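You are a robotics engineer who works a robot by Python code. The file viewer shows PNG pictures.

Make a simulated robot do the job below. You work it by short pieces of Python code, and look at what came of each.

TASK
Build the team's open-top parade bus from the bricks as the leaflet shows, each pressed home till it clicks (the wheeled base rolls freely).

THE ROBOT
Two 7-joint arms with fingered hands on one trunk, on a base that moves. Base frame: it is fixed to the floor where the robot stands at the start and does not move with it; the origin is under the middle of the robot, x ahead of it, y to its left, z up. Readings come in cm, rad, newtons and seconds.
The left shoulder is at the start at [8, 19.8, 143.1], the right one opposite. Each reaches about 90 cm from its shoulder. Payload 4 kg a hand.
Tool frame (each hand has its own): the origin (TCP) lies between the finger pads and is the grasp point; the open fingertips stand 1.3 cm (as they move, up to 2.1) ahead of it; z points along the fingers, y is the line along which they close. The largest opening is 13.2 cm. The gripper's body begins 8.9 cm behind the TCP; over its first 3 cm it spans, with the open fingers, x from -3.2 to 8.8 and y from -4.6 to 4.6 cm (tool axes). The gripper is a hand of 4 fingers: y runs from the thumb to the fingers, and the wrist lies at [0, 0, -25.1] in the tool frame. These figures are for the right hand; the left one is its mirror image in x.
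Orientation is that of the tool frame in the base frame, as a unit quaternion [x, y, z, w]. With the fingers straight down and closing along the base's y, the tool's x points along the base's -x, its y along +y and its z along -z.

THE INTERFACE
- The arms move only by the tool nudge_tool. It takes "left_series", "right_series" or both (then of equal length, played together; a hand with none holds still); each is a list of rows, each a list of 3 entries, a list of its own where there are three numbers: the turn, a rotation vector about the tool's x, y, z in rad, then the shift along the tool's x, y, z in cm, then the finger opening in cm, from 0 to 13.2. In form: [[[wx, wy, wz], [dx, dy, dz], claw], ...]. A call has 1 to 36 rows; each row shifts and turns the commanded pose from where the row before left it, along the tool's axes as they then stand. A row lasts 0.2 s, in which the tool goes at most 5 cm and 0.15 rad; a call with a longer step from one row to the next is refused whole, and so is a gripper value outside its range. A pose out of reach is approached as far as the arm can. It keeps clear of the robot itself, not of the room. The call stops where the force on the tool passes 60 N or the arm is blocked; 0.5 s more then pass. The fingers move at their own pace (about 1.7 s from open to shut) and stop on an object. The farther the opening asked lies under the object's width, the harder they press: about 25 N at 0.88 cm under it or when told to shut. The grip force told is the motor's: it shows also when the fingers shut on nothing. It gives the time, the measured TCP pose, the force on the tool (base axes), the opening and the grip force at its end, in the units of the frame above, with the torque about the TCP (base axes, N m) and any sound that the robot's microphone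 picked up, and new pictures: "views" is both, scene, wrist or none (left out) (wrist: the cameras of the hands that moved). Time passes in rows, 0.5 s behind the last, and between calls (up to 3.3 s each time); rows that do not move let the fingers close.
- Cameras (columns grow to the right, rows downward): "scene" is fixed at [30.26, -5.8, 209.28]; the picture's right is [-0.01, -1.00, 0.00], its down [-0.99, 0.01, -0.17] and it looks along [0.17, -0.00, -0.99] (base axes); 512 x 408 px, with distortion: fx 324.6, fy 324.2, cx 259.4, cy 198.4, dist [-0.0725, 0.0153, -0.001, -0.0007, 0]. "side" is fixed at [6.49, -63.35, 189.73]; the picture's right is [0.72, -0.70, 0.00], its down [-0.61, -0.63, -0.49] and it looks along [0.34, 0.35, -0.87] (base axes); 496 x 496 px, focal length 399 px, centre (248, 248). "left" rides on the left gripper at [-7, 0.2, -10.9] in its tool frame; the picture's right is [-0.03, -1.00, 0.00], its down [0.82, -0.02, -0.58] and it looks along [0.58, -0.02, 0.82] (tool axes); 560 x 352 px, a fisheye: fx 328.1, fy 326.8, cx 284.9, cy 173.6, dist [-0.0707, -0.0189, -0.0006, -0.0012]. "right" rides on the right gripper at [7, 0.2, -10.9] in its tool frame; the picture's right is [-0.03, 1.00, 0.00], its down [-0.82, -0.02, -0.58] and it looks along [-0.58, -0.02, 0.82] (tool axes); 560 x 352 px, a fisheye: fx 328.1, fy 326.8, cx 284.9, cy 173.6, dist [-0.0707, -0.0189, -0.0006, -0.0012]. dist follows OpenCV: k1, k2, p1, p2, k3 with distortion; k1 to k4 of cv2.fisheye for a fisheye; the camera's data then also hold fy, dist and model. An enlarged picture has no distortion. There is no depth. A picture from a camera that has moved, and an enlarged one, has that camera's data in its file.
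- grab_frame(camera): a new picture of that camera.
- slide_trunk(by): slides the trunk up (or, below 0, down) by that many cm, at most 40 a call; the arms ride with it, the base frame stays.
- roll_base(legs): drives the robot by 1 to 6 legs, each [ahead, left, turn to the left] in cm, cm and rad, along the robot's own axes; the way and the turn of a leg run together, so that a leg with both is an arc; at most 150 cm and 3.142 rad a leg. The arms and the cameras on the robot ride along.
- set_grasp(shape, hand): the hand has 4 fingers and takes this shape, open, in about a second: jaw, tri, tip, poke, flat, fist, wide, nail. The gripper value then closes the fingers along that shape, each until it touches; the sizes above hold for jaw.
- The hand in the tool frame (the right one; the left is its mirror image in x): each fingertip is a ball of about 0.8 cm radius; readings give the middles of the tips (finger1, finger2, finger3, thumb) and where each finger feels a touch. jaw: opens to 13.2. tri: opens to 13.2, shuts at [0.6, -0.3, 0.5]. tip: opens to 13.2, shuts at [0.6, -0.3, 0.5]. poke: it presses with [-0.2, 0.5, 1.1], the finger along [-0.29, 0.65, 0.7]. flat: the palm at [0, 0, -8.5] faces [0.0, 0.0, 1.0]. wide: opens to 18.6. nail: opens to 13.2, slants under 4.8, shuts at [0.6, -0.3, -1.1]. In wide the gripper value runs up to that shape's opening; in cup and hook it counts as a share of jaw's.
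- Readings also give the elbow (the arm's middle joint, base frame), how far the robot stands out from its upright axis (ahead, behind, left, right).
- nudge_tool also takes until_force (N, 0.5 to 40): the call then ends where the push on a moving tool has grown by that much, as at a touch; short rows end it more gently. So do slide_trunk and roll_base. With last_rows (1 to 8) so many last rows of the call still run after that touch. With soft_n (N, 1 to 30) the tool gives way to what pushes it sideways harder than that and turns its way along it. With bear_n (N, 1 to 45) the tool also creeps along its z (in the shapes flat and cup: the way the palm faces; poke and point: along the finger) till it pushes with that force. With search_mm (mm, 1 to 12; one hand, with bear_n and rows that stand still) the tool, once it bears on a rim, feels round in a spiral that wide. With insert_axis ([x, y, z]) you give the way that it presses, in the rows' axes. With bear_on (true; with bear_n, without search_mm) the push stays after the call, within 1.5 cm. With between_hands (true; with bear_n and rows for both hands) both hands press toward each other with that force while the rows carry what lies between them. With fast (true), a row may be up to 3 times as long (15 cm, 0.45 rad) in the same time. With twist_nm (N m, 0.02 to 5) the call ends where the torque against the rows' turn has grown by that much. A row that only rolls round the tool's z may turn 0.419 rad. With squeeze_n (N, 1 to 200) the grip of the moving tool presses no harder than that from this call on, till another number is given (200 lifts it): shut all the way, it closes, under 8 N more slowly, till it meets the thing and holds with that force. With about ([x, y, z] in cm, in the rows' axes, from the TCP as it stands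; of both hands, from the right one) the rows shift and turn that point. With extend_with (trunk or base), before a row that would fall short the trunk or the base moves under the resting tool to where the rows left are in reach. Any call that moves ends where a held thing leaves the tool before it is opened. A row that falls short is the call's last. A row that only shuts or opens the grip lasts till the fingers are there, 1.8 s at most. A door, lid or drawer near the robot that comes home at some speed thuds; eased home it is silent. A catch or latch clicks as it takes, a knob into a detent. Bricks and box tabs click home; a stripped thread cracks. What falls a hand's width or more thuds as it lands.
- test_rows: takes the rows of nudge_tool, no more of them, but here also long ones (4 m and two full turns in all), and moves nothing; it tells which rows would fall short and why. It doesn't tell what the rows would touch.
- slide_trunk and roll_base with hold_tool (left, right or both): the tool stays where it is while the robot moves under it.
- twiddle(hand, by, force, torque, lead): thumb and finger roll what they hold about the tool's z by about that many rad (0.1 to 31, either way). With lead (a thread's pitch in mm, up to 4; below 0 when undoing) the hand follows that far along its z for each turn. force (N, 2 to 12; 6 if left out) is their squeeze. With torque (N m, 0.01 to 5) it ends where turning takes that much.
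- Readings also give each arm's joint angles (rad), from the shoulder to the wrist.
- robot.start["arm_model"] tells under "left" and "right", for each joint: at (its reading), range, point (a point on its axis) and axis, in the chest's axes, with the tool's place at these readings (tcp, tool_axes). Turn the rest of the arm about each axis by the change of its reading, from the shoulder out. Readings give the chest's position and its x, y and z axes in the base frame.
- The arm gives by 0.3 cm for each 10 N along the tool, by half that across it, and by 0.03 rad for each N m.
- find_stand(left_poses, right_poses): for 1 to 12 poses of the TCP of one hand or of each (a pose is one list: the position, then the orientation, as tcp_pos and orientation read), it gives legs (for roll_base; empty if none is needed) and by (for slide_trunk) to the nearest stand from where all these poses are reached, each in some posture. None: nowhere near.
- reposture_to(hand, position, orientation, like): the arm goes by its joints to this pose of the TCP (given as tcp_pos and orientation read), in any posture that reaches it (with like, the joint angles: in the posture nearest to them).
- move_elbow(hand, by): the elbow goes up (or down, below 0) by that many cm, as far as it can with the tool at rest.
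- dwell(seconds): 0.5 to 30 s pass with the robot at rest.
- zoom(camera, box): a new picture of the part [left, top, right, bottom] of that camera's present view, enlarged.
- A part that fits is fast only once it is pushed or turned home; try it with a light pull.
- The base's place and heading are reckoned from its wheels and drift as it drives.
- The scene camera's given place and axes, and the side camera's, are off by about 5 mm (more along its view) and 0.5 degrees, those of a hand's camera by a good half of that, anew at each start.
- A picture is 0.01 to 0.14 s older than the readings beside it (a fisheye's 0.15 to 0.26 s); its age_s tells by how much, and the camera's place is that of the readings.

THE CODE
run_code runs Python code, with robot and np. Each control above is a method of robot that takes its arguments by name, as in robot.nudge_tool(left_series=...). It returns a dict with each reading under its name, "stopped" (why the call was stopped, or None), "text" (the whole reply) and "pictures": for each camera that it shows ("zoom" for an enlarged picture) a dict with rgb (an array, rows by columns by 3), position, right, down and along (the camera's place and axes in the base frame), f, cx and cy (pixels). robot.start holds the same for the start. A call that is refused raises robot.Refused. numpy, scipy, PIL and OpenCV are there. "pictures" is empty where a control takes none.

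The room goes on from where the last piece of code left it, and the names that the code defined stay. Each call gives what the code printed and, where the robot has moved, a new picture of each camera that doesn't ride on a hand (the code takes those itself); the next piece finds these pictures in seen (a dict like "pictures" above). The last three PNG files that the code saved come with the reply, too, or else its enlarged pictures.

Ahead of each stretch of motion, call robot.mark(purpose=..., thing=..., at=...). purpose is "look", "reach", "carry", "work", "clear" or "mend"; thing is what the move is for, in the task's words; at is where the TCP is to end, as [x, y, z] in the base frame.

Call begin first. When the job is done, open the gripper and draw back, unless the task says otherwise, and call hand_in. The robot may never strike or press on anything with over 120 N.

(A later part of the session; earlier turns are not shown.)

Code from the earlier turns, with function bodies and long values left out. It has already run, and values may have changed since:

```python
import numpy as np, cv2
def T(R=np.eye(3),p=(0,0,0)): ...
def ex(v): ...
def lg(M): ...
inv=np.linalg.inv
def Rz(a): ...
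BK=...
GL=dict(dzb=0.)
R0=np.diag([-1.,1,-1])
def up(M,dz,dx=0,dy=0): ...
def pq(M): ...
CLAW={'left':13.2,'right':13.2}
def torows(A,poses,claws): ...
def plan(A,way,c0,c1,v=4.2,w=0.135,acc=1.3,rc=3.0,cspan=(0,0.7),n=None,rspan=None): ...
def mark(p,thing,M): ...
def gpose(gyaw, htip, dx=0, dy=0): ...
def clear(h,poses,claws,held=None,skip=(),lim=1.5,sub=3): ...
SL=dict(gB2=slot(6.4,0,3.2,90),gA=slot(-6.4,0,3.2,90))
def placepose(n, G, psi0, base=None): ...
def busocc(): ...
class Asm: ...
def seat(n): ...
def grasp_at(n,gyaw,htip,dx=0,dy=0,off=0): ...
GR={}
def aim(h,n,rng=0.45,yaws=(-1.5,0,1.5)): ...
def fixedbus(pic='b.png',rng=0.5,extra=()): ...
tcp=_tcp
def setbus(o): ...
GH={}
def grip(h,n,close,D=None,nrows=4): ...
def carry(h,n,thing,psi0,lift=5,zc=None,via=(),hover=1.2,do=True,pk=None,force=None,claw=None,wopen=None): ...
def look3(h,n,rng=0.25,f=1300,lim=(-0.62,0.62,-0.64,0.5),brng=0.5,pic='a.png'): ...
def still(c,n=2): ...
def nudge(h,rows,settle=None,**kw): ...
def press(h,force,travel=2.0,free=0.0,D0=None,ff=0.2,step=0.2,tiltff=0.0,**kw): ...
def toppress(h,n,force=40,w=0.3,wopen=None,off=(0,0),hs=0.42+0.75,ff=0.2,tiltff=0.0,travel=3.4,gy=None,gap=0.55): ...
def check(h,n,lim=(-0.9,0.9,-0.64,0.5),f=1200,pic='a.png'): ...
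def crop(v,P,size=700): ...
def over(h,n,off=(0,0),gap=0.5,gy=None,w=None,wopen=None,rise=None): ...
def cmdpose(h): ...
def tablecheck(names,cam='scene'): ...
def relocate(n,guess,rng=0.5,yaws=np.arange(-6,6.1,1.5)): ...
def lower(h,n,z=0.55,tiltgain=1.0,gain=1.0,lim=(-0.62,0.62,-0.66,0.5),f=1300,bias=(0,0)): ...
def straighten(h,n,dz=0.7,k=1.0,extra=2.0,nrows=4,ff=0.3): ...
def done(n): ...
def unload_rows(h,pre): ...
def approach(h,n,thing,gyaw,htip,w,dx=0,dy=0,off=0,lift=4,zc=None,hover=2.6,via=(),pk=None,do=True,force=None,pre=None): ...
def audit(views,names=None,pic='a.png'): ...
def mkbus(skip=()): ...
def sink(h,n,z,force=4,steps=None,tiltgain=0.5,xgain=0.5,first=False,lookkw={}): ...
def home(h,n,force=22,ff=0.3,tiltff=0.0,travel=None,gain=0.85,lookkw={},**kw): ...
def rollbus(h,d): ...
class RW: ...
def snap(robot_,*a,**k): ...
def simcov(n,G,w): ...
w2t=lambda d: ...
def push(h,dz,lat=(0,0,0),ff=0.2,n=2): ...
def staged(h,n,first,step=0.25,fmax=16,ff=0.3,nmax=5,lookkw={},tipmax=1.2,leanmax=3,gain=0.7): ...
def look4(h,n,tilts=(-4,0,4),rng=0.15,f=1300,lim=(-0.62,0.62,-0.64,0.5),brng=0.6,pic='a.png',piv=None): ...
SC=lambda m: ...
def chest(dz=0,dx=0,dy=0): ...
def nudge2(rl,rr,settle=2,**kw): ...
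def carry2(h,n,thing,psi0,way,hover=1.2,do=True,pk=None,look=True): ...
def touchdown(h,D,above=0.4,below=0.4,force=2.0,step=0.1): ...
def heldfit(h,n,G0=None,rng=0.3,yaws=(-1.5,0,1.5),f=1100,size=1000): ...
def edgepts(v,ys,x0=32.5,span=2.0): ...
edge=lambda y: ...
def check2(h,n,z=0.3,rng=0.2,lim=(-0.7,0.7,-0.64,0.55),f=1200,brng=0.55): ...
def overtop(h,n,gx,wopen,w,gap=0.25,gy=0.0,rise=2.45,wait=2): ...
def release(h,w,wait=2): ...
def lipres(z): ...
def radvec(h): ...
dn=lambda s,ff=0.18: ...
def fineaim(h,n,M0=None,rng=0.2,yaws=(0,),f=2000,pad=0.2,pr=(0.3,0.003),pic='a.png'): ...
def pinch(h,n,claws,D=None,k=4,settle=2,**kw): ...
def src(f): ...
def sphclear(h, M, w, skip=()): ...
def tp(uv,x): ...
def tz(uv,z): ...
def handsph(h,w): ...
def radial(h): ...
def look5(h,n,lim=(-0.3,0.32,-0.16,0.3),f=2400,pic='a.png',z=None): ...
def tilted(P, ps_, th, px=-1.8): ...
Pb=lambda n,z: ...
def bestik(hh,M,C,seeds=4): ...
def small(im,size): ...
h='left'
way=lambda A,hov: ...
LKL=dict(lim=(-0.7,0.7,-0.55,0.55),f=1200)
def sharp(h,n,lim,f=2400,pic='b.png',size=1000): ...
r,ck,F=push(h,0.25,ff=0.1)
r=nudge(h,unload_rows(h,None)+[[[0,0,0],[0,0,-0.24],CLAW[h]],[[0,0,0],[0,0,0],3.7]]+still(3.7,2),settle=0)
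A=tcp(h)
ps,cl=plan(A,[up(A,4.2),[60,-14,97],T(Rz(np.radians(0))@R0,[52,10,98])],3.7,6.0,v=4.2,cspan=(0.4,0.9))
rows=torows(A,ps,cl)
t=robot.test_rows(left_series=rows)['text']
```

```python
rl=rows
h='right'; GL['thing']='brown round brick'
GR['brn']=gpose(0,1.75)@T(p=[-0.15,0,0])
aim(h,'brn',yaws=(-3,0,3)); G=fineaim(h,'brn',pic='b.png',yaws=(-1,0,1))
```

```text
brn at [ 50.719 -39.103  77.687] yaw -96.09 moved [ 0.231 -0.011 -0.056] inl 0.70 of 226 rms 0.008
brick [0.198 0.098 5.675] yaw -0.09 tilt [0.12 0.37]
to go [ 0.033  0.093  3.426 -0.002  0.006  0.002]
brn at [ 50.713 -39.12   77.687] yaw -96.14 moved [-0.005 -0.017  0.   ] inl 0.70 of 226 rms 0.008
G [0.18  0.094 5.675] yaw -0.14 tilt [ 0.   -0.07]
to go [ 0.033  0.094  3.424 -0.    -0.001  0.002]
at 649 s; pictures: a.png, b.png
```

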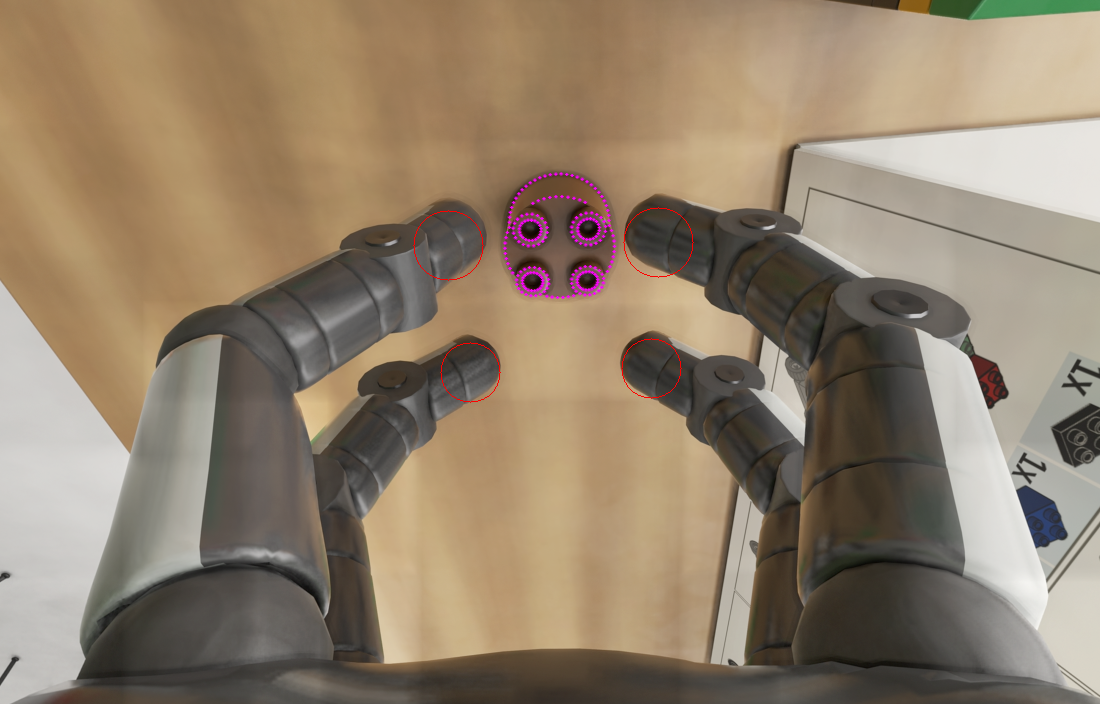

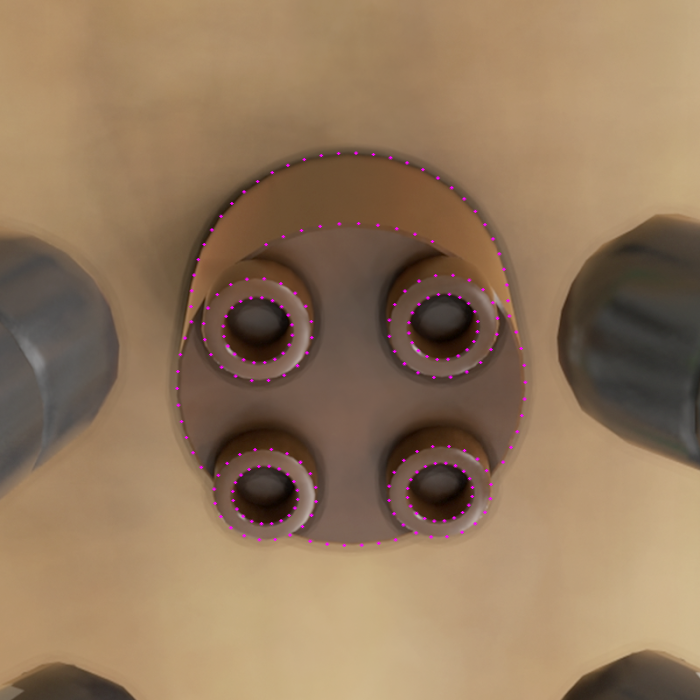

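```python
d=lg(GL['D']); d[3:5]=0; k=6; u=np.arange(1,k+1)/k; s=u*u*(3-2*u)
ps=[ex(np.r_[d[:2]*min(1,2*a),d[2]*a,d[3:]*min(1,2*a)]) for a in s]
rr=still(3.2,3)+torows(np.eye(4),ps,[3.2]*k)+still(3.2,1)+[[[0,0,0],[0,0,0],c] for c in (2.4,1.8,1.3,0.9)]
print(len(rl),len(rr))
mark('reach','brown round brick',tcp(h)@ex(d))
r=nudge2(rl,rr,settle=3); print(r['right_fingertips'],r.get('right_touch')); assert not r['stopped']
v,M=heldfit(h,'brn',inv(GR['brn']),rng=0.3,yaws=(-6,-3,0,3,6),f=1400)
```

```text
14 14
t 653.8 right [ 50.83 -39.13  79.97] psi -96.08 tilt [0.09 0.08] F [-0.2, -0.4, 0.1] Tq [-0.02, 0.0, 0.01] w 0.92 g 1.6  
    left_mean force: [-0.09, 0.14, -0.04] | right_mean force: [-0.1, -0.03, 0.06] | right_touch: [[1.33, 0.83, 0.42], [-1.28, 0.84, 0.48], [-1.29, -0.75, 0.41], [1.41, -0.81, 0.53]] | left joints allow a turn about the tool's z of: [0.175, -5.76] | right joints allow a turn about the tool's z of: [1.047, -5.061]
t 653.8 left [52.01  9.98 98.  ] psi 0.34 tilt [-0.23 -0.12] F [1.0, -0.4, 0.7] Tq [0.01, -0.01, -0.01] w 5.98 g 0.1  
    left_mean force: [-0.09, 0.14, -0.04] | right_mean force: [-0.1, -0.03, 0.06] | right_touch: [[1.33, 0.83, 0.42], [-1.28, 0.84, 0.48], [-1.29, -0.75, 0.41], [1.41, -0.81, 0.53]] | left joints allow a turn about the tool's z of: [0.175, -5.76] | right joints allow a turn about the tool's z of: [1.047, -5.061]
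[[1.77, 1.12, 0.45], [-1.83, 1.06, 0.47], [-1.8, -1.14, 0.43], [1.83, -1.13, 0.46]] [[1.33, 0.83, 0.42], [-1.28, 0.84, 0.48], [-1.29, -0.75, 0.41], [1.41, -0.81, 0.53]]
brn at [ 50.845 -38.995  77.983] yaw -102.60 moved [0.106 0.1   0.196] inl 0.48 of 157 rms 0.011
held [0.261 0.095 2.054] yaw -6.60 tilt [ 3.32 -1.3 ]
at 654 s; pictures: scene, side, a.png
```

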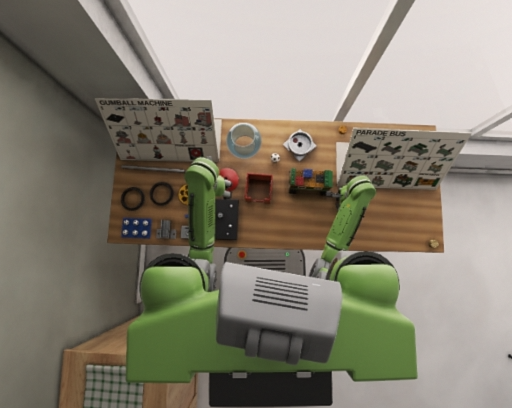

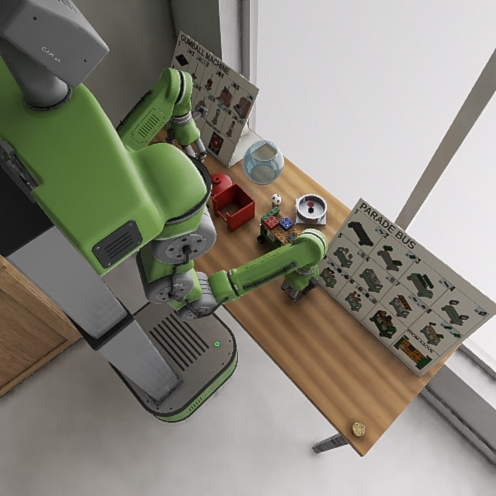

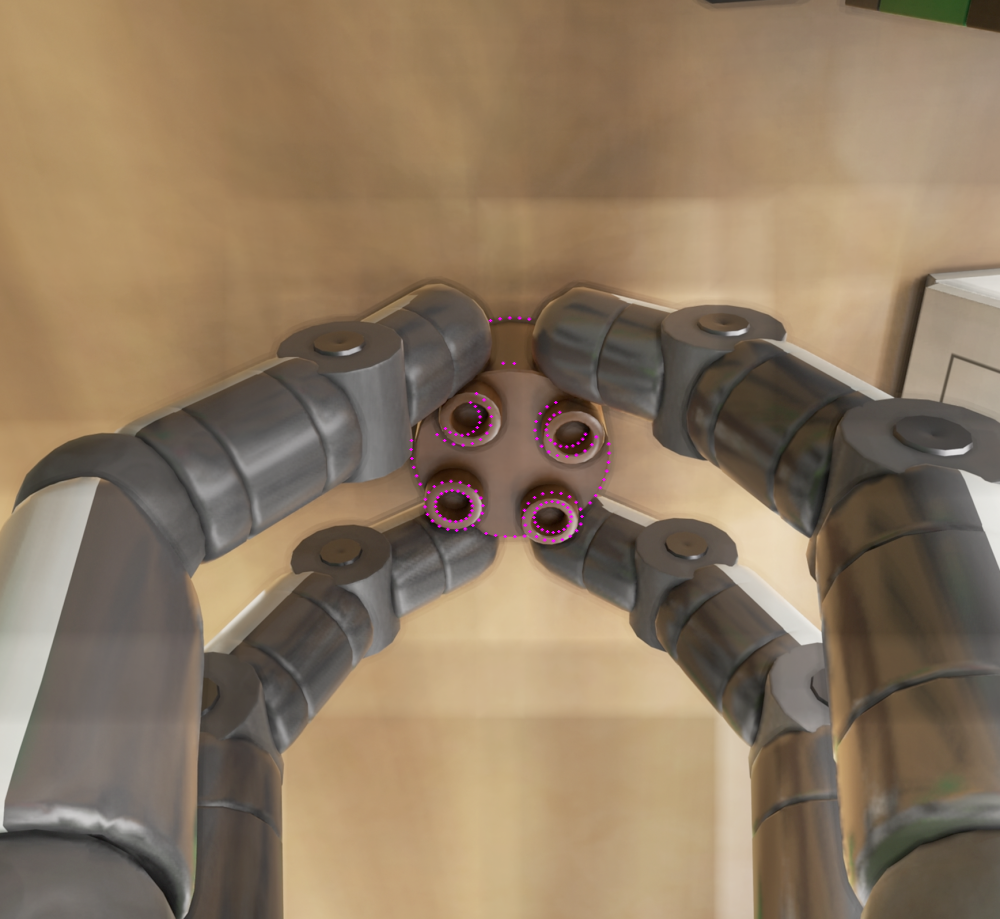

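```python
r=nudge(h,[[[0,0,0],[0,0,0],0.4]],settle=3); print(r['right_fingertips'],r.get('right_touch'))
v,M=heldfit(h,'brn',inv(GR['brn']),rng=0.3,yaws=(-18,-15,-12,-9,-6,-3),f=1600)
```

```text
t 655.3 right [ 50.83 -39.13  79.97] psi -96.08 tilt [0.09 0.08] F [0.0, -0.3, -0.9] Tq [0.0, 0.04, 0.0] w 0.69 g 7.6  
    left_mean force: [0.09, -0.03, -0.09] | right_mean force: [0.01, -0.11, 0.19] | right_touch: [[1.35, 0.81, 0.64], [-1.38, 0.58, 0.39], [-1.42, -0.67, 0.75], [1.51, -0.76, 0.37]] | right joints allow a turn about the tool's z of: [1.047, -5.061]
[[1.81, 1.01, 0.38], [-1.83, 0.84, 0.34], [-1.81, -0.88, 0.3], [2.06, -0.93, 0.52]] [[1.35, 0.81, 0.64], [-1.38, 0.58, 0.39], [-1.42, -0.67, 0.75], [1.51, -0.76, 0.37]]
brn at [ 50.68  -39.059  77.921] yaw -112.69 moved [-0.053  0.037  0.134] inl 0.74 of 153 rms 0.008
held [ 0.181 -0.057  2.116] yaw -16.71 tilt [-0.38 -1.25]
at 655 s; pictures: scene, side, a.png
```

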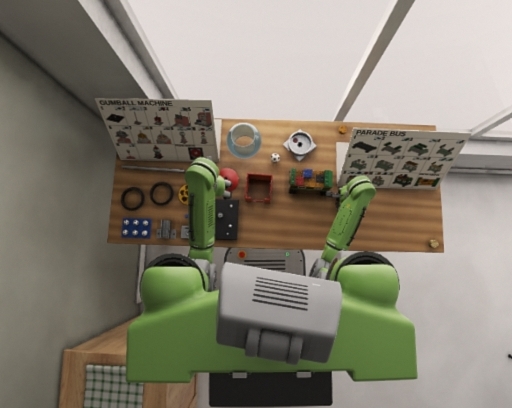

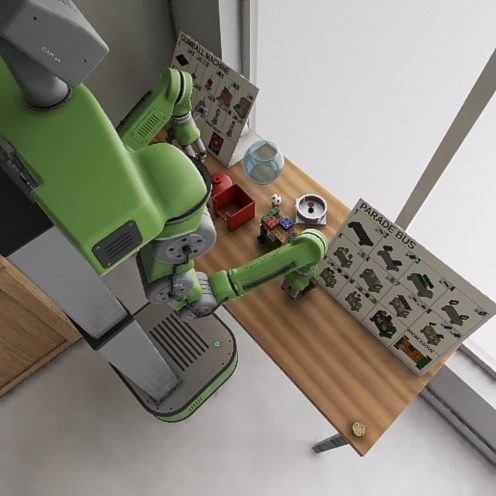

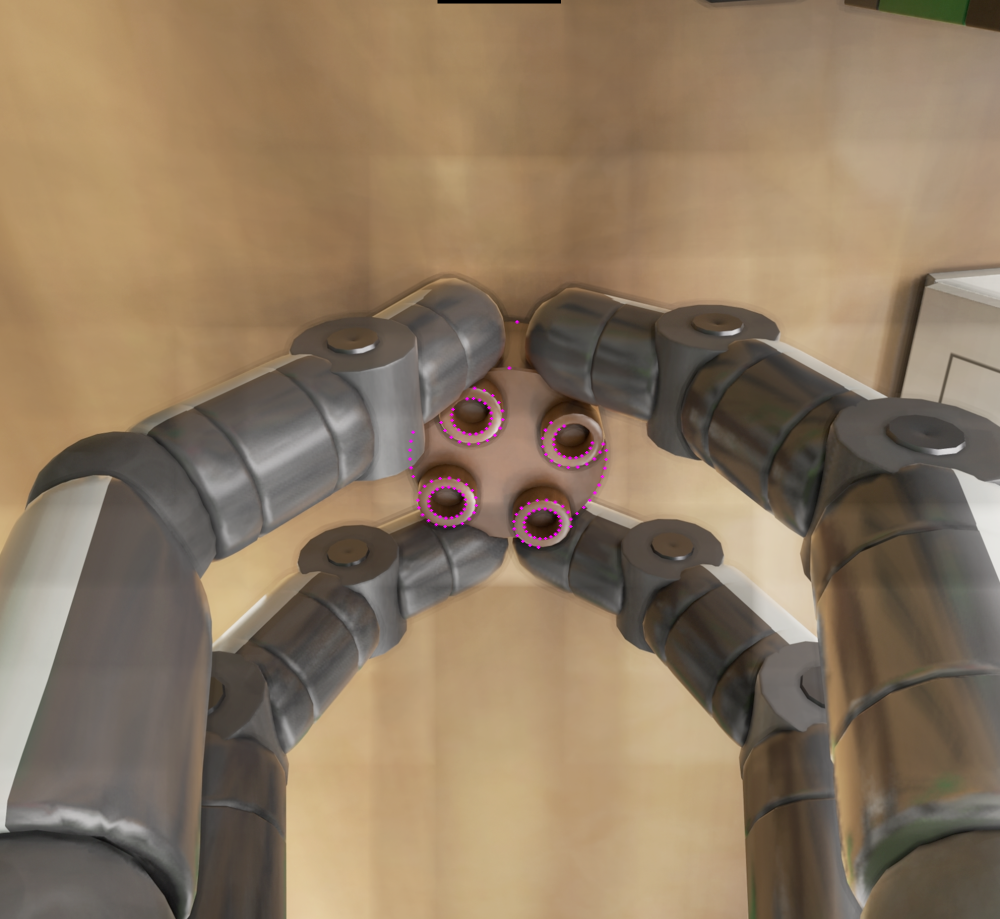

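```python
G_old=GH['brn'].copy(); v,M=heldfit(h,'brn',rng=0.1,yaws=(-2,0,2),f=1600); dd=lg(inv(G_old)@GH['brn']); print('creep',dd[:3],np.degrees(dd[3:]))
GL['w']=0.4
way=lambda A,hov:[up(A,5.0),[51.5,-37.5,90],[56,-29.5,94.6],[hov[0,3]-0.2,hov[1,3]-0.2,94.3],hov]
if np.abs(np.degrees(dd[5]))<1:
    r=carry2(h,'brn','brown round brick',-80,way,hover=1.3,do=False,pk=dict(v=3.2,rspan=(0.2,0.8))); print(SL['brn'])
```

```text
brn at [ 50.681 -39.063  77.917] yaw -112.68 moved [ 0.001 -0.004 -0.004] inl 0.74 of 153 rms 0.008
held [ 0.178 -0.056  2.12 ] yaw -16.69 tilt [-0.35 -1.27]
creep [ 0.003  0.002 -0.004] [ 0.035 -0.028  0.013]
rows 12 psi -77 way {'bus:slope': (0.44, 5, 60), 'bus:slope^': (0.45, 6, 60), 'bus:blue^': (0.88, 11, 64), 'leaflet': (3.14, 0, 40)}
at seat {'bus:blue^': (0.31, 1, 22), 'bus:red^': (0.48, 1, 22), 'bus:blue': (0.63, 1, 22), 'bus:red': (0.7, 1, 22)}
[[ 50.8 -39.1  80.5 -96.1]
 [ 50.8 -39.1  82.  -96.1]
 [ 50.9 -39.   84.4 -96.1]
 [ 51.2 -38.3  87.5 -95.2]
 [ 52.  -36.6  90.  -91.1]
 [ 53.3 -34.4  91.8 -86.6]
 [ 54.7 -31.9  93.2 -82.2]
 [ 56.4 -29.4  94.1 -78.1]
 [ 58.4 -27.   94.4 -77.3]
 [ 60.1 -25.2  94.1 -77.3]
 [ 60.8 -24.5  93.2 -77.3]
 [ 60.8 -24.5  92.7 -77.3]]
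[[ 1.    0.    0.   -1.6 ]
 [ 0.    1.    0.    1.6 ]
 [ 0.    0.    1.   11.52]
 [ 0.    0.    0.    1.  ]]
at 655 s; pictures: scene, side, a.png
```

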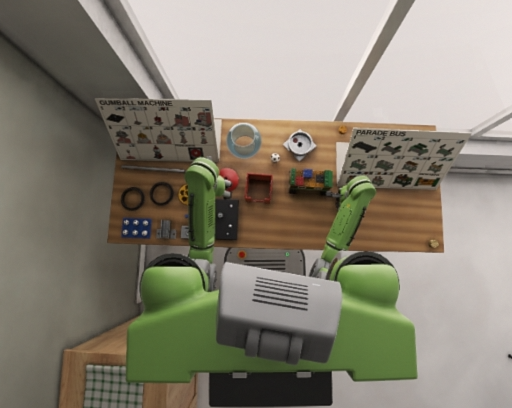

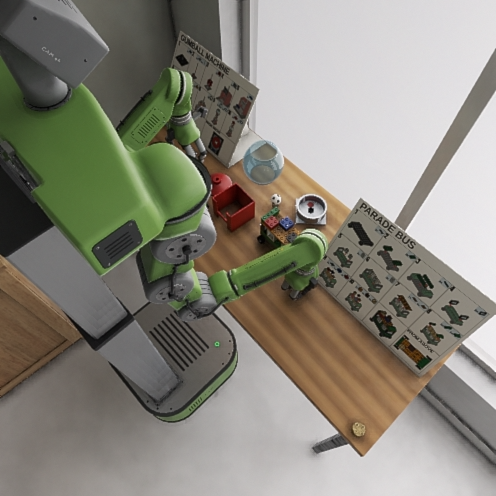

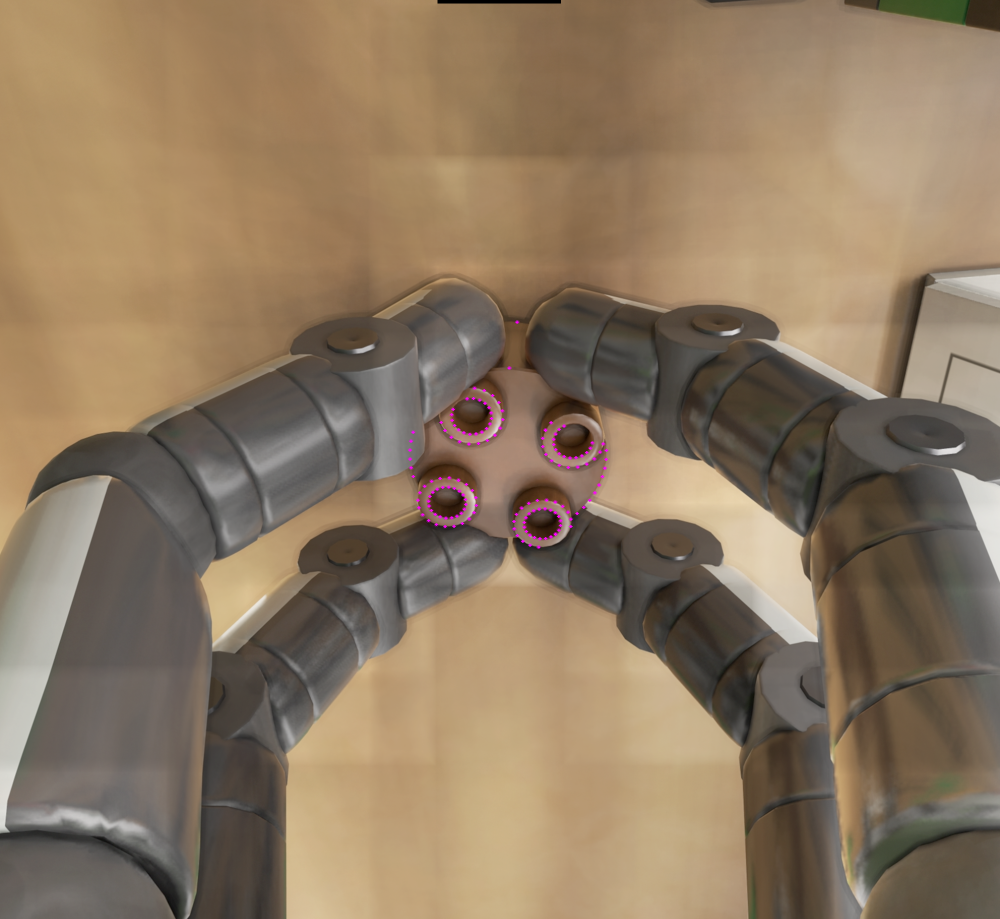

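```python
way=lambda A,hov:[up(A,5.0),[50.6,-38,91.5],[55,-30,95.6],[hov[0,3]-0.2,hov[1,3]-0.2,94.5],hov]
r=carry2(h,'brn','brown round brick',-80,way,hover=1.3,do=True,pk=dict(v=3.2,rspan=(0.2,0.8)))
LK4=dict(lim=(-0.62,0.62,-0.66,0.5),f=1300)
look3(h,'brn',**LK4)
```

```text
rows 13 psi -77 way {'bus:blue^': (0.88, 12, 64), 'leaflet': (3.13, 0, 40)}
at seat {'bus:blue^': (0.31, 1, 22), 'bus:red^': (0.48, 1, 22), 'bus:blue': (0.63, 1, 22), 'bus:red': (0.7, 1, 22)}
right hand would fall short: row 7, 8 (row 7: the arm would meet the robot's body; short by 0.9 cm and 0.017 rad; another posture of the arm reaches the last pose; with extend_with the robot looks for a place from which the rows are in reach)
right fingertips at the last pose, as now bent (base frame): [[61.4, -22.5, 92.4], [62.0, -26.0, 92.3], [60.3, -26.4, 92.4], [59.5, -22.7, 92.3]]
brn at [ 50.68  -39.07   77.907] yaw -112.64 moved [-0.001 -0.007 -0.01 ] inl 0.75 of 152 rms 0.008
bus NOT SEEN
held [ 0.17  -0.056  2.13 ] yaw -16.65 tilt [-0.3 -1.3]
>>> in slot frame [ 15.464  -9.007 -11.356] [ -0.53  -1.06 -18.64]  bus tilt [0. 0.]
at 655 s; pictures: scene, side, a.png
```

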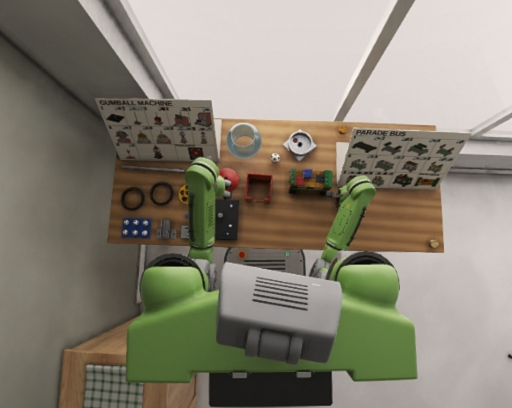

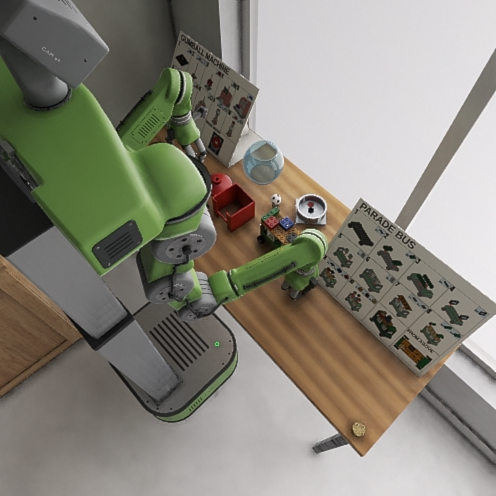

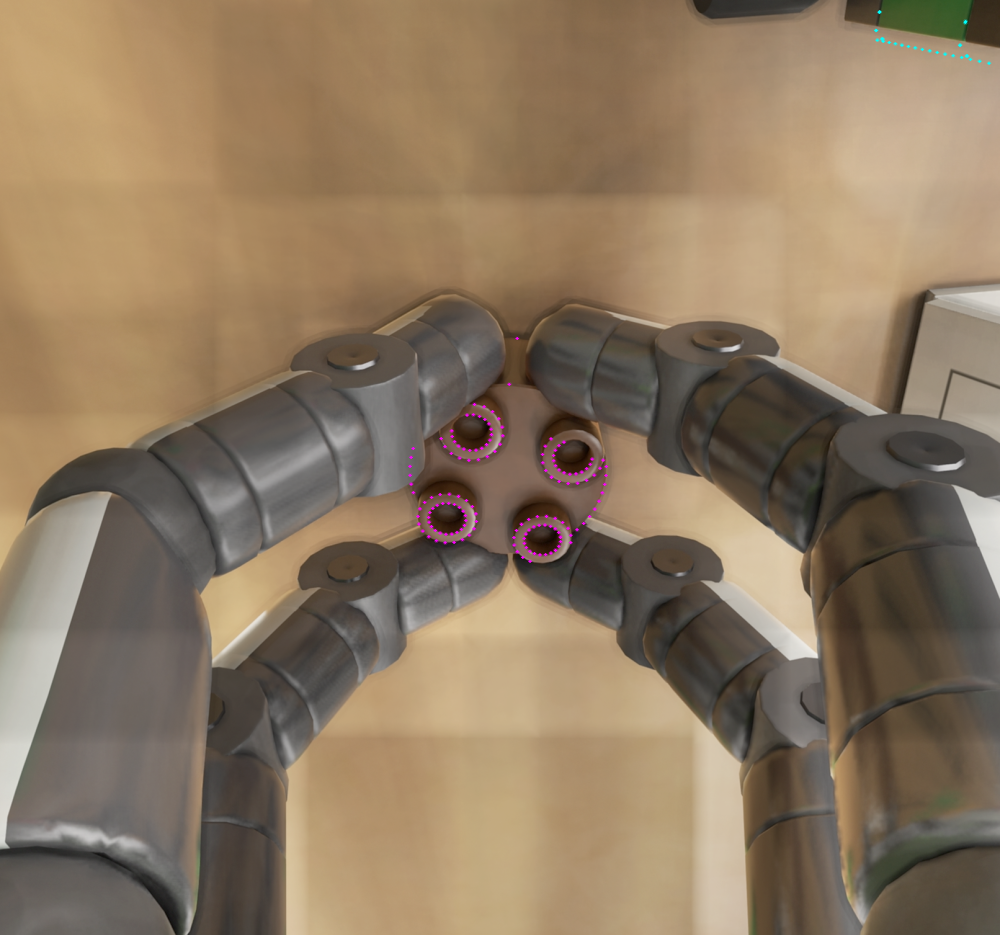

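```python
way=lambda A,hov:[up(A,5.0),[50.8,-36.5,89.3],[53.3,-29.0,92.6],[58.5,-25.3,94.0],T(p=[0,0,1.0])@hov,hov]
r=carry2(h,'brn','brown round brick',-80,way,hover=1.3,do=False,pk=dict(v=3.2,rspan=(0.2,0.8)))
G=GH['brn']; tg=placepose('brn',G,-80); A=tcp(h); ps,cl=plan(A,way(A,up(tg,1.3)),0.4,0.4,v=3.2,rspan=(0.2,0.8)); print(clear(h,ps[1:],cl[1:],held=(BK['brn'],G),skip=('brn',),lim=2))
```

```text
rows 12 psi -77 way {'bus:slope': (0.77, 4, 37), 'bus:slope^': (0.86, 4, 37), 'bus:blue^': (0.88, 11, 64), 'leaflet': (3.14, 0, 40)}
at seat {'bus:blue^': (0.32, 1, 22), 'bus:red^': (0.49, 1, 22), 'bus:blue': (0.64, 1, 11), 'bus:red': (0.7, 1, 22)}
[[ 50.8 -39.1  80.5 -96.1]
 [ 50.8 -39.1  81.9 -96.1]
 [ 50.8 -39.   84.4 -96.1]
 [ 50.8 -37.7  87.2 -95.2]
 [ 51.2 -35.5  89.4 -91.1]
 [ 52.  -32.8  90.9 -86.6]
 [ 53.2 -30.2  92.1 -82.2]
 [ 55.1 -27.8  93.  -78.1]
 [ 57.6 -26.   93.7 -77.3]
 [ 59.7 -24.9  93.8 -77.3]
 [ 60.8 -24.5  93.2 -77.3]
 [ 60.8 -24.5  92.7 -77.3]]
{'bus:slope': (0.77, 3, 37), 'bus:slope^': (0.86, 3, 37), 'bus:blue^': (0.88, 10, 64), 'bus:red^': (1.01, 10, 56), 'bus:red': (1.3, 10, 56), 'bus:blue': (1.3, 10, 56), 'bus:p46': (1.97, 4, 60), 'leaflet': (3.86, 0, 40)}
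at 655 s; pictures: scene, side
```

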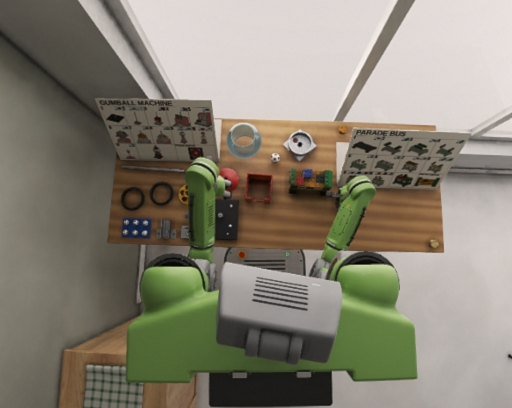

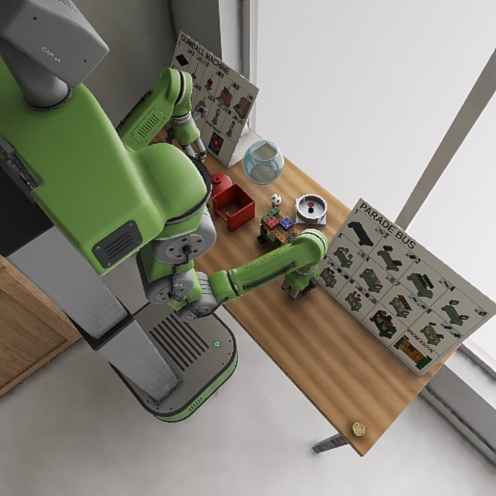

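```python
way=lambda A,hov:[up(A,5.0),[50.6,-37.3,90.0],[53.3,-29.0,93.0],[58.5,-25.3,94.1],T(p=[0,0,1.0])@hov,hov]
r=carry2(h,'brn','brown round brick',-80,way,hover=1.3,do=True,pk=dict(v=3.2,rspan=(0.2,0.8)))
if r: look3(h,'brn',**LK4)
```

```text
rows 13 psi -77 way {'bus:blue^': (0.88, 12, 64), 'leaflet': (3.11, 0, 40)}
at seat {'bus:blue^': (0.32, 1, 22), 'bus:red^': (0.49, 1, 22), 'bus:blue': (0.64, 1, 11), 'bus:red': (0.7, 1, 22)}
t 658.5 right [ 60.65 -24.45  92.64] psi -77.56 tilt [-0.79  1.22] F [-0.7, -0.4, -0.7] Tq [0.03, 0.0, -0.01] w 0.63 g 7.4  
    left_mean force: [0.18, -0.22, 0.0] | right_mean force: [-0.36, -0.06, -0.34] | right_touch: [[1.42, 0.81, 0.44], [-1.41, 0.52, 0.34], [-1.41, -0.69, 0.53], [1.52, -0.65, 0.49]] | right joints allow a turn about the tool's z of: [1.222, -5.061]
[[1.81, 1.01, 0.38], [-1.83, 0.84, 0.34], [-1.76, -0.84, 0.43], [2.07, -0.84, 0.47]] None
brn at [ 60.63  -24.069  90.584] yaw -93.43 moved [ 0.013  0.008 -0.014] inl 0.72 of 145 rms 0.009
bus at [ 59.017 -25.383  77.84 ] yaw -93.87 moved [-0.02   0.374  0.096] inl 0.68 of 927 rms 0.009
held [ 0.176 -0.041  2.144] yaw -15.72 tilt [ 0.01 -0.81]
>>> in slot frame [ 0.107 -0.08   1.216] [0.45 0.31 0.44]  bus tilt [0.   0.33]
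at 659 s; pictures: scene, side, a.png
```

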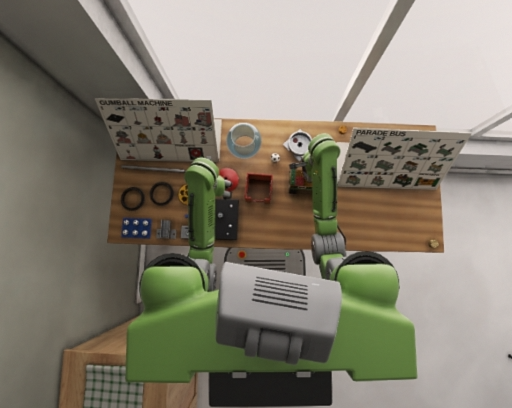

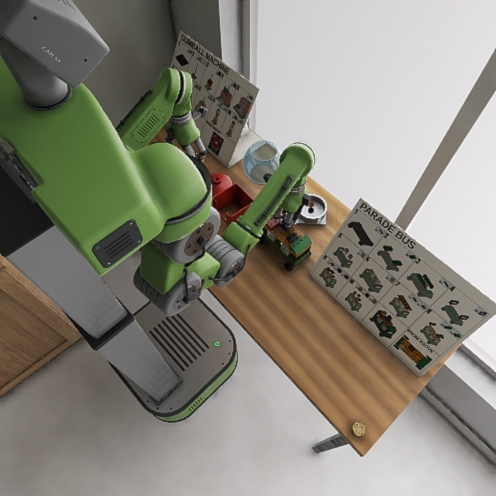

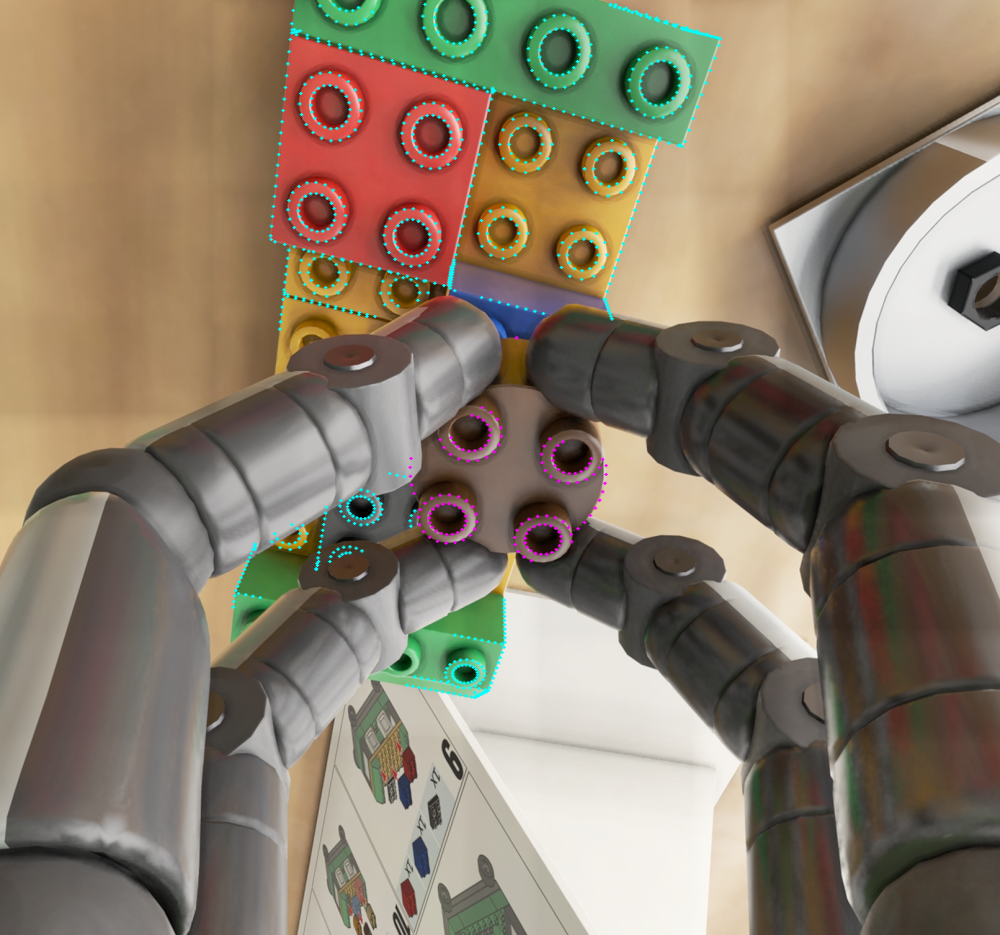

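```python
mark('carry','brown round brick',up(tcp(h),-0.7))
lower(h,'brn',z=0.55,tiltgain=0.5,**LK4)
sharp(h,'brn',(-0.35,0.3,-0.45,0.15))
```

```text
move [ 0.072  0.106  0.668  0.004 -0.002  0.008]
t 659.6 right [ 60.89 -24.36  92.03] psi -77.56 tilt [-0.79  1.22] F [-0.4, -0.3, -0.6] Tq [0.0, 0.02, 0.01] w 0.63 g 7.2  
    left_mean force: [0.09, 0.07, -0.1] | right_mean force: [-0.52, 0.31, 0.01] | right_touch: [[1.34, 0.8, 0.6], [-1.4, 0.62, 0.43], [-1.37, -0.72, 0.66], [1.46, -0.69, 0.43]] | right joints allow a turn about the tool's z of: [1.222, -5.061]
brn at [ 60.676 -24.222  89.996] yaw -93.41 moved [0.002 0.008 0.008] inl 0.73 of 146 rms 0.009
bus at [ 58.925 -25.619  77.923] yaw -93.92 moved [-0.112  0.139  0.179] inl 0.69 of 930 rms 0.009
held [ 0.183 -0.038  2.136] yaw -15.69 tilt [ 0.09 -0.7 ]
>>> in slot frame [0.046 0.048 0.548] [0.53 0.43 0.5 ]  bus tilt [-0.01  0.19]
bus at [ 58.935 -25.663  77.899] yaw -93.89 moved [ 0.009 -0.045 -0.025] inl 0.70 of 405 rms 0.009
>>> sharp [0.03  0.051 0.585] [0.45 0.74 0.46]
at 660 s; pictures: scene, side, a.png, b.png
```

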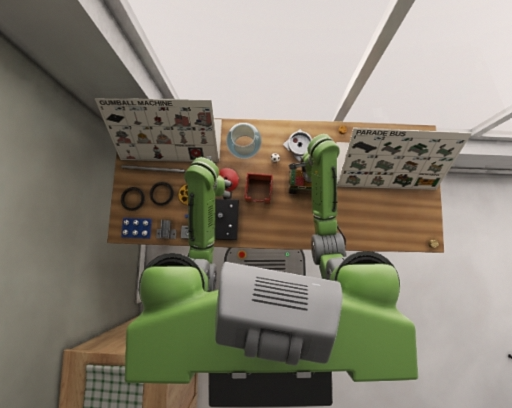

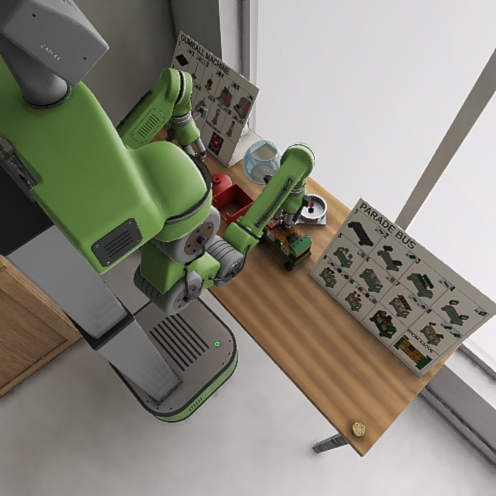

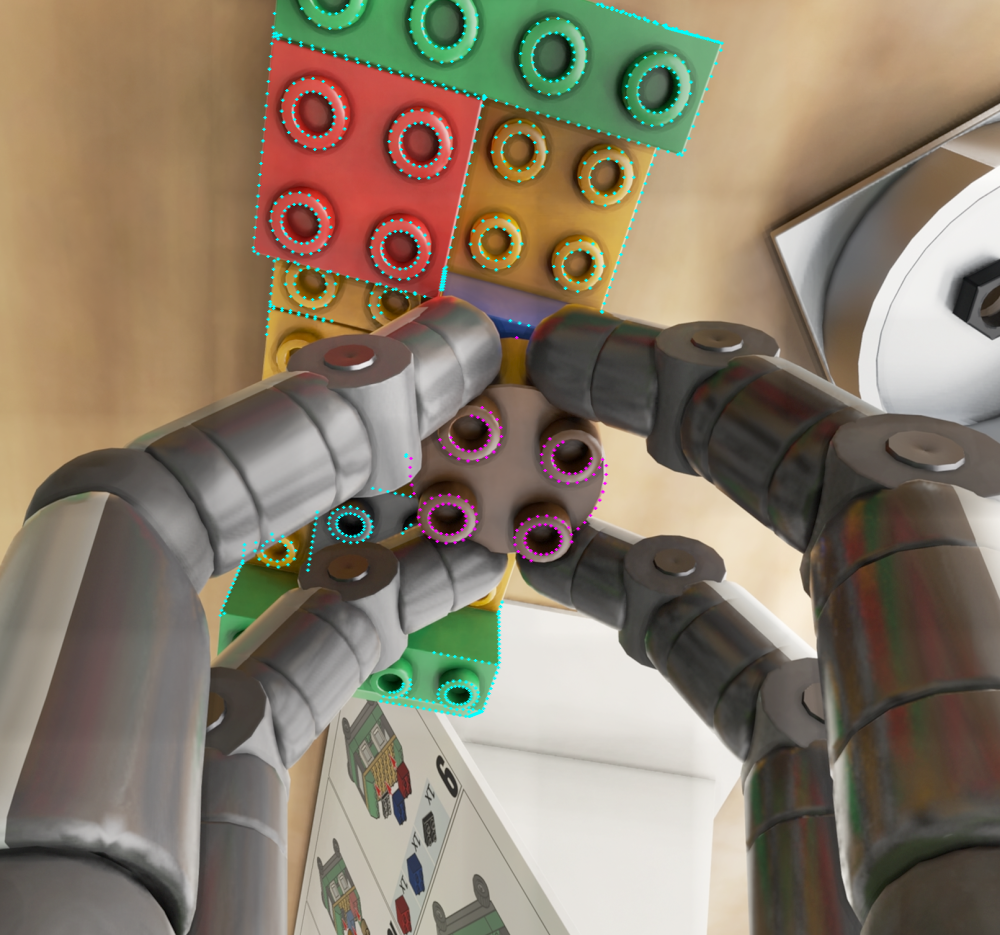

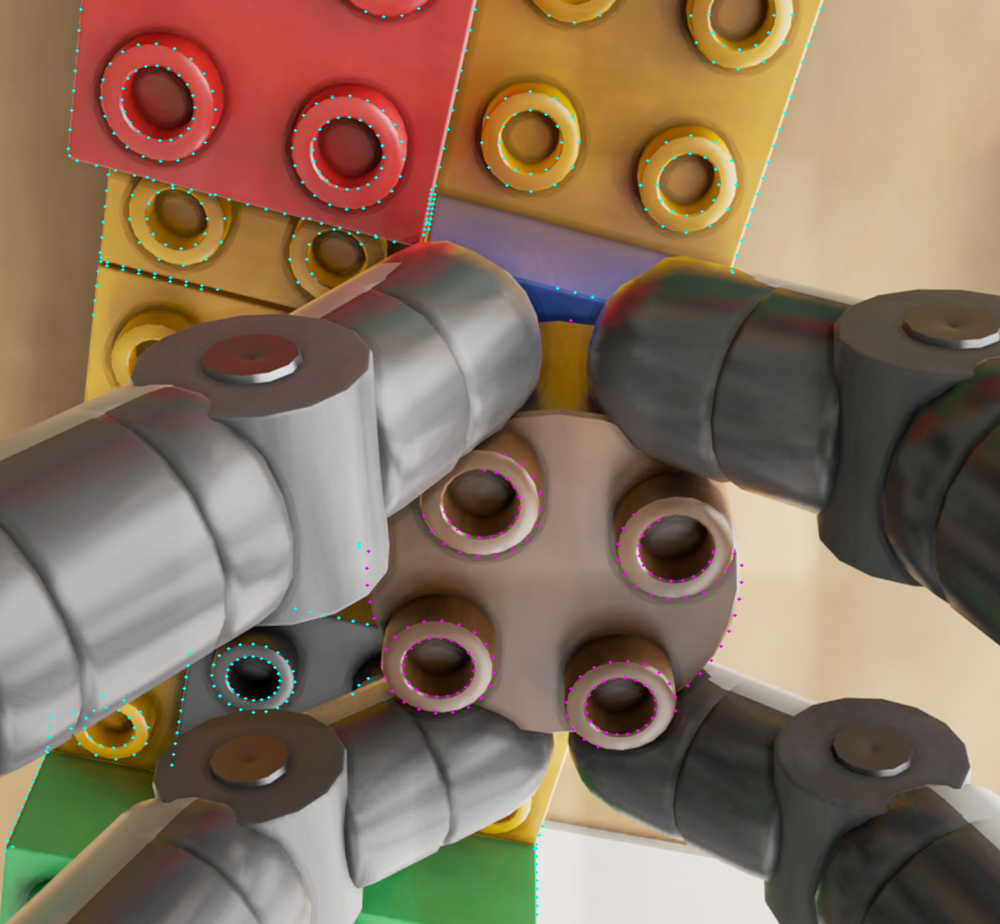

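```python
staged(h,'brn',0.55,step=0.3,fmax=14,ff=0.15,lookkw=LK4,nmax=4,gain=0.7)
```

```text
t 660.9 right [ 60.77 -24.27  91.74] psi -77.56 tilt [-0.79  1.22] F [-1.3, 0.4, 3.8] Tq [-0.01, 0.04, -0.05] w 0.63 g 7.3  
    left_mean force: [0.03, -0.27, 0.25] | right_mean force: [-0.73, -0.16, 3.52] | right_touch: [[1.43, 0.78, 0.54], [-1.38, 0.62, 0.37], [-1.4, -0.74, 0.75], [1.55, -0.66, 0.38]] | right joints allow a turn about the tool's z of: [1.222, -5.061]
brn at [ 60.736 -23.967  89.665] yaw -93.75 moved [-0.018  0.012  0.032] inl 0.73 of 150 rms 0.009
bus at [ 59.05  -25.378  77.863] yaw -93.90 moved [0.012 0.379 0.12 ] inl 0.68 of 941 rms 0.009
held [ 0.199 -0.053  2.104] yaw -16.01 tilt [-0.38 -0.61]
>>> in slot frame [ 0.019 -0.009  0.273] [0.16 0.49 0.15]  bus tilt [0.02 0.28]
t 661.7 right [ 60.91 -24.19  91.68] psi -77.81 tilt [-0.69  1.15] F [-0.6, 0.2, 7.7] Tq [0.03, -0.05, 0.0] w 0.69 g 8.1  
    left_mean force: [0.08, -0.06, 0.57] | right_mean force: [-0.06, -0.22, 8.35] | right_touch: [[1.38, 0.78, 0.6], [-1.35, 0.61, 0.35], [-1.43, -0.7, 0.71], [1.48, -0.68, 0.32]] | right joints allow a turn about the tool's z of: [1.222, -5.236]
brn at [ 60.573 -24.087  89.536] yaw -93.78 moved [ 0.014 -0.003  0.027] inl 0.73 of 148 rms 0.009
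bus at [ 58.86  -25.482  77.804] yaw -93.85 moved [-0.177  0.275  0.061] inl 0.68 of 934 rms 0.009
held [ 0.194 -0.039  2.077] yaw -16.03 tilt [ 0.3  -0.48]
>>> in slot frame [ 0.024 -0.007  0.206] [0.76 0.66 0.06]  bus tilt [-0.11  0.34]
t 662.5 right [ 60.81 -24.42  91.36] psi -77.81 tilt [-0.69  1.15] F [1.2, 0.6, 9.0] Tq [-0.03, -0.01, 0.03] w 0.69 g 8.0  
    left_mean force: [0.24, -0.06, -0.01] | right_mean force: [0.8, 0.04, 8.64] | right_touch: [[1.39, 0.8, 0.68], [-1.36, 0.6, 0.49], [-1.42, -0.65, 0.73], [1.51, -0.77, 0.39]] | right joints allow a turn about the tool's z of: [1.222, -5.236]
brn at [ 60.615 -24.126  89.323] yaw -93.85 moved [ 0.005 -0.013 -0.007] inl 0.74 of 148 rms 0.008
bus at [ 58.923 -25.544  77.845] yaw -93.89 moved [-0.114  0.214  0.102] inl 0.69 of 944 rms 0.009
held [ 0.18  -0.037  2.084] yaw -15.99 tilt [ 0.17 -0.64]
>>> in slot frame [ 0.036 -0.003 -0.048] [0.63 0.48 0.04]  bus tilt [0.03 0.17]
t 663.6 right [ 60.86 -24.33  91.28] psi -77.65 tilt [-0.84  0.97] F [0.6, 0.0, 12.5] Tq [-0.1, 0.0, 0.0] w 0.79 g 11.2  
    left_mean force: [-0.2, 0.31, 0.13] | right_mean force: [0.5, -0.03, 12.66] | right_touch: [[1.42, 0.83, 0.63], [-1.41, 0.56, 0.51], [-1.35, -0.71, 0.71], [1.54, -0.48, 0.46]] | right joints allow a turn about the tool's z of: [1.222, -5.236] | heard: click
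brn at [ 60.694 -24.254  89.289] yaw -93.88 moved [-0.011 -0.003  0.052] inl 0.72 of 149 rms 0.009
bus at [ 59.001 -25.658  77.847] yaw -93.87 moved [-0.036  0.099  0.103] inl 0.66 of 1000 rms 0.010
held [ 0.18  -0.047  2.032] yaw -16.10 tilt [-0.8  -1.33]
>>> in slot frame [ 0.038 -0.011 -0.083] [-0.25 -0.39 -0.01]  bus tilt [-0.02  0.23]
CLICK
at 664 s; pictures: scene, side, a.png
```

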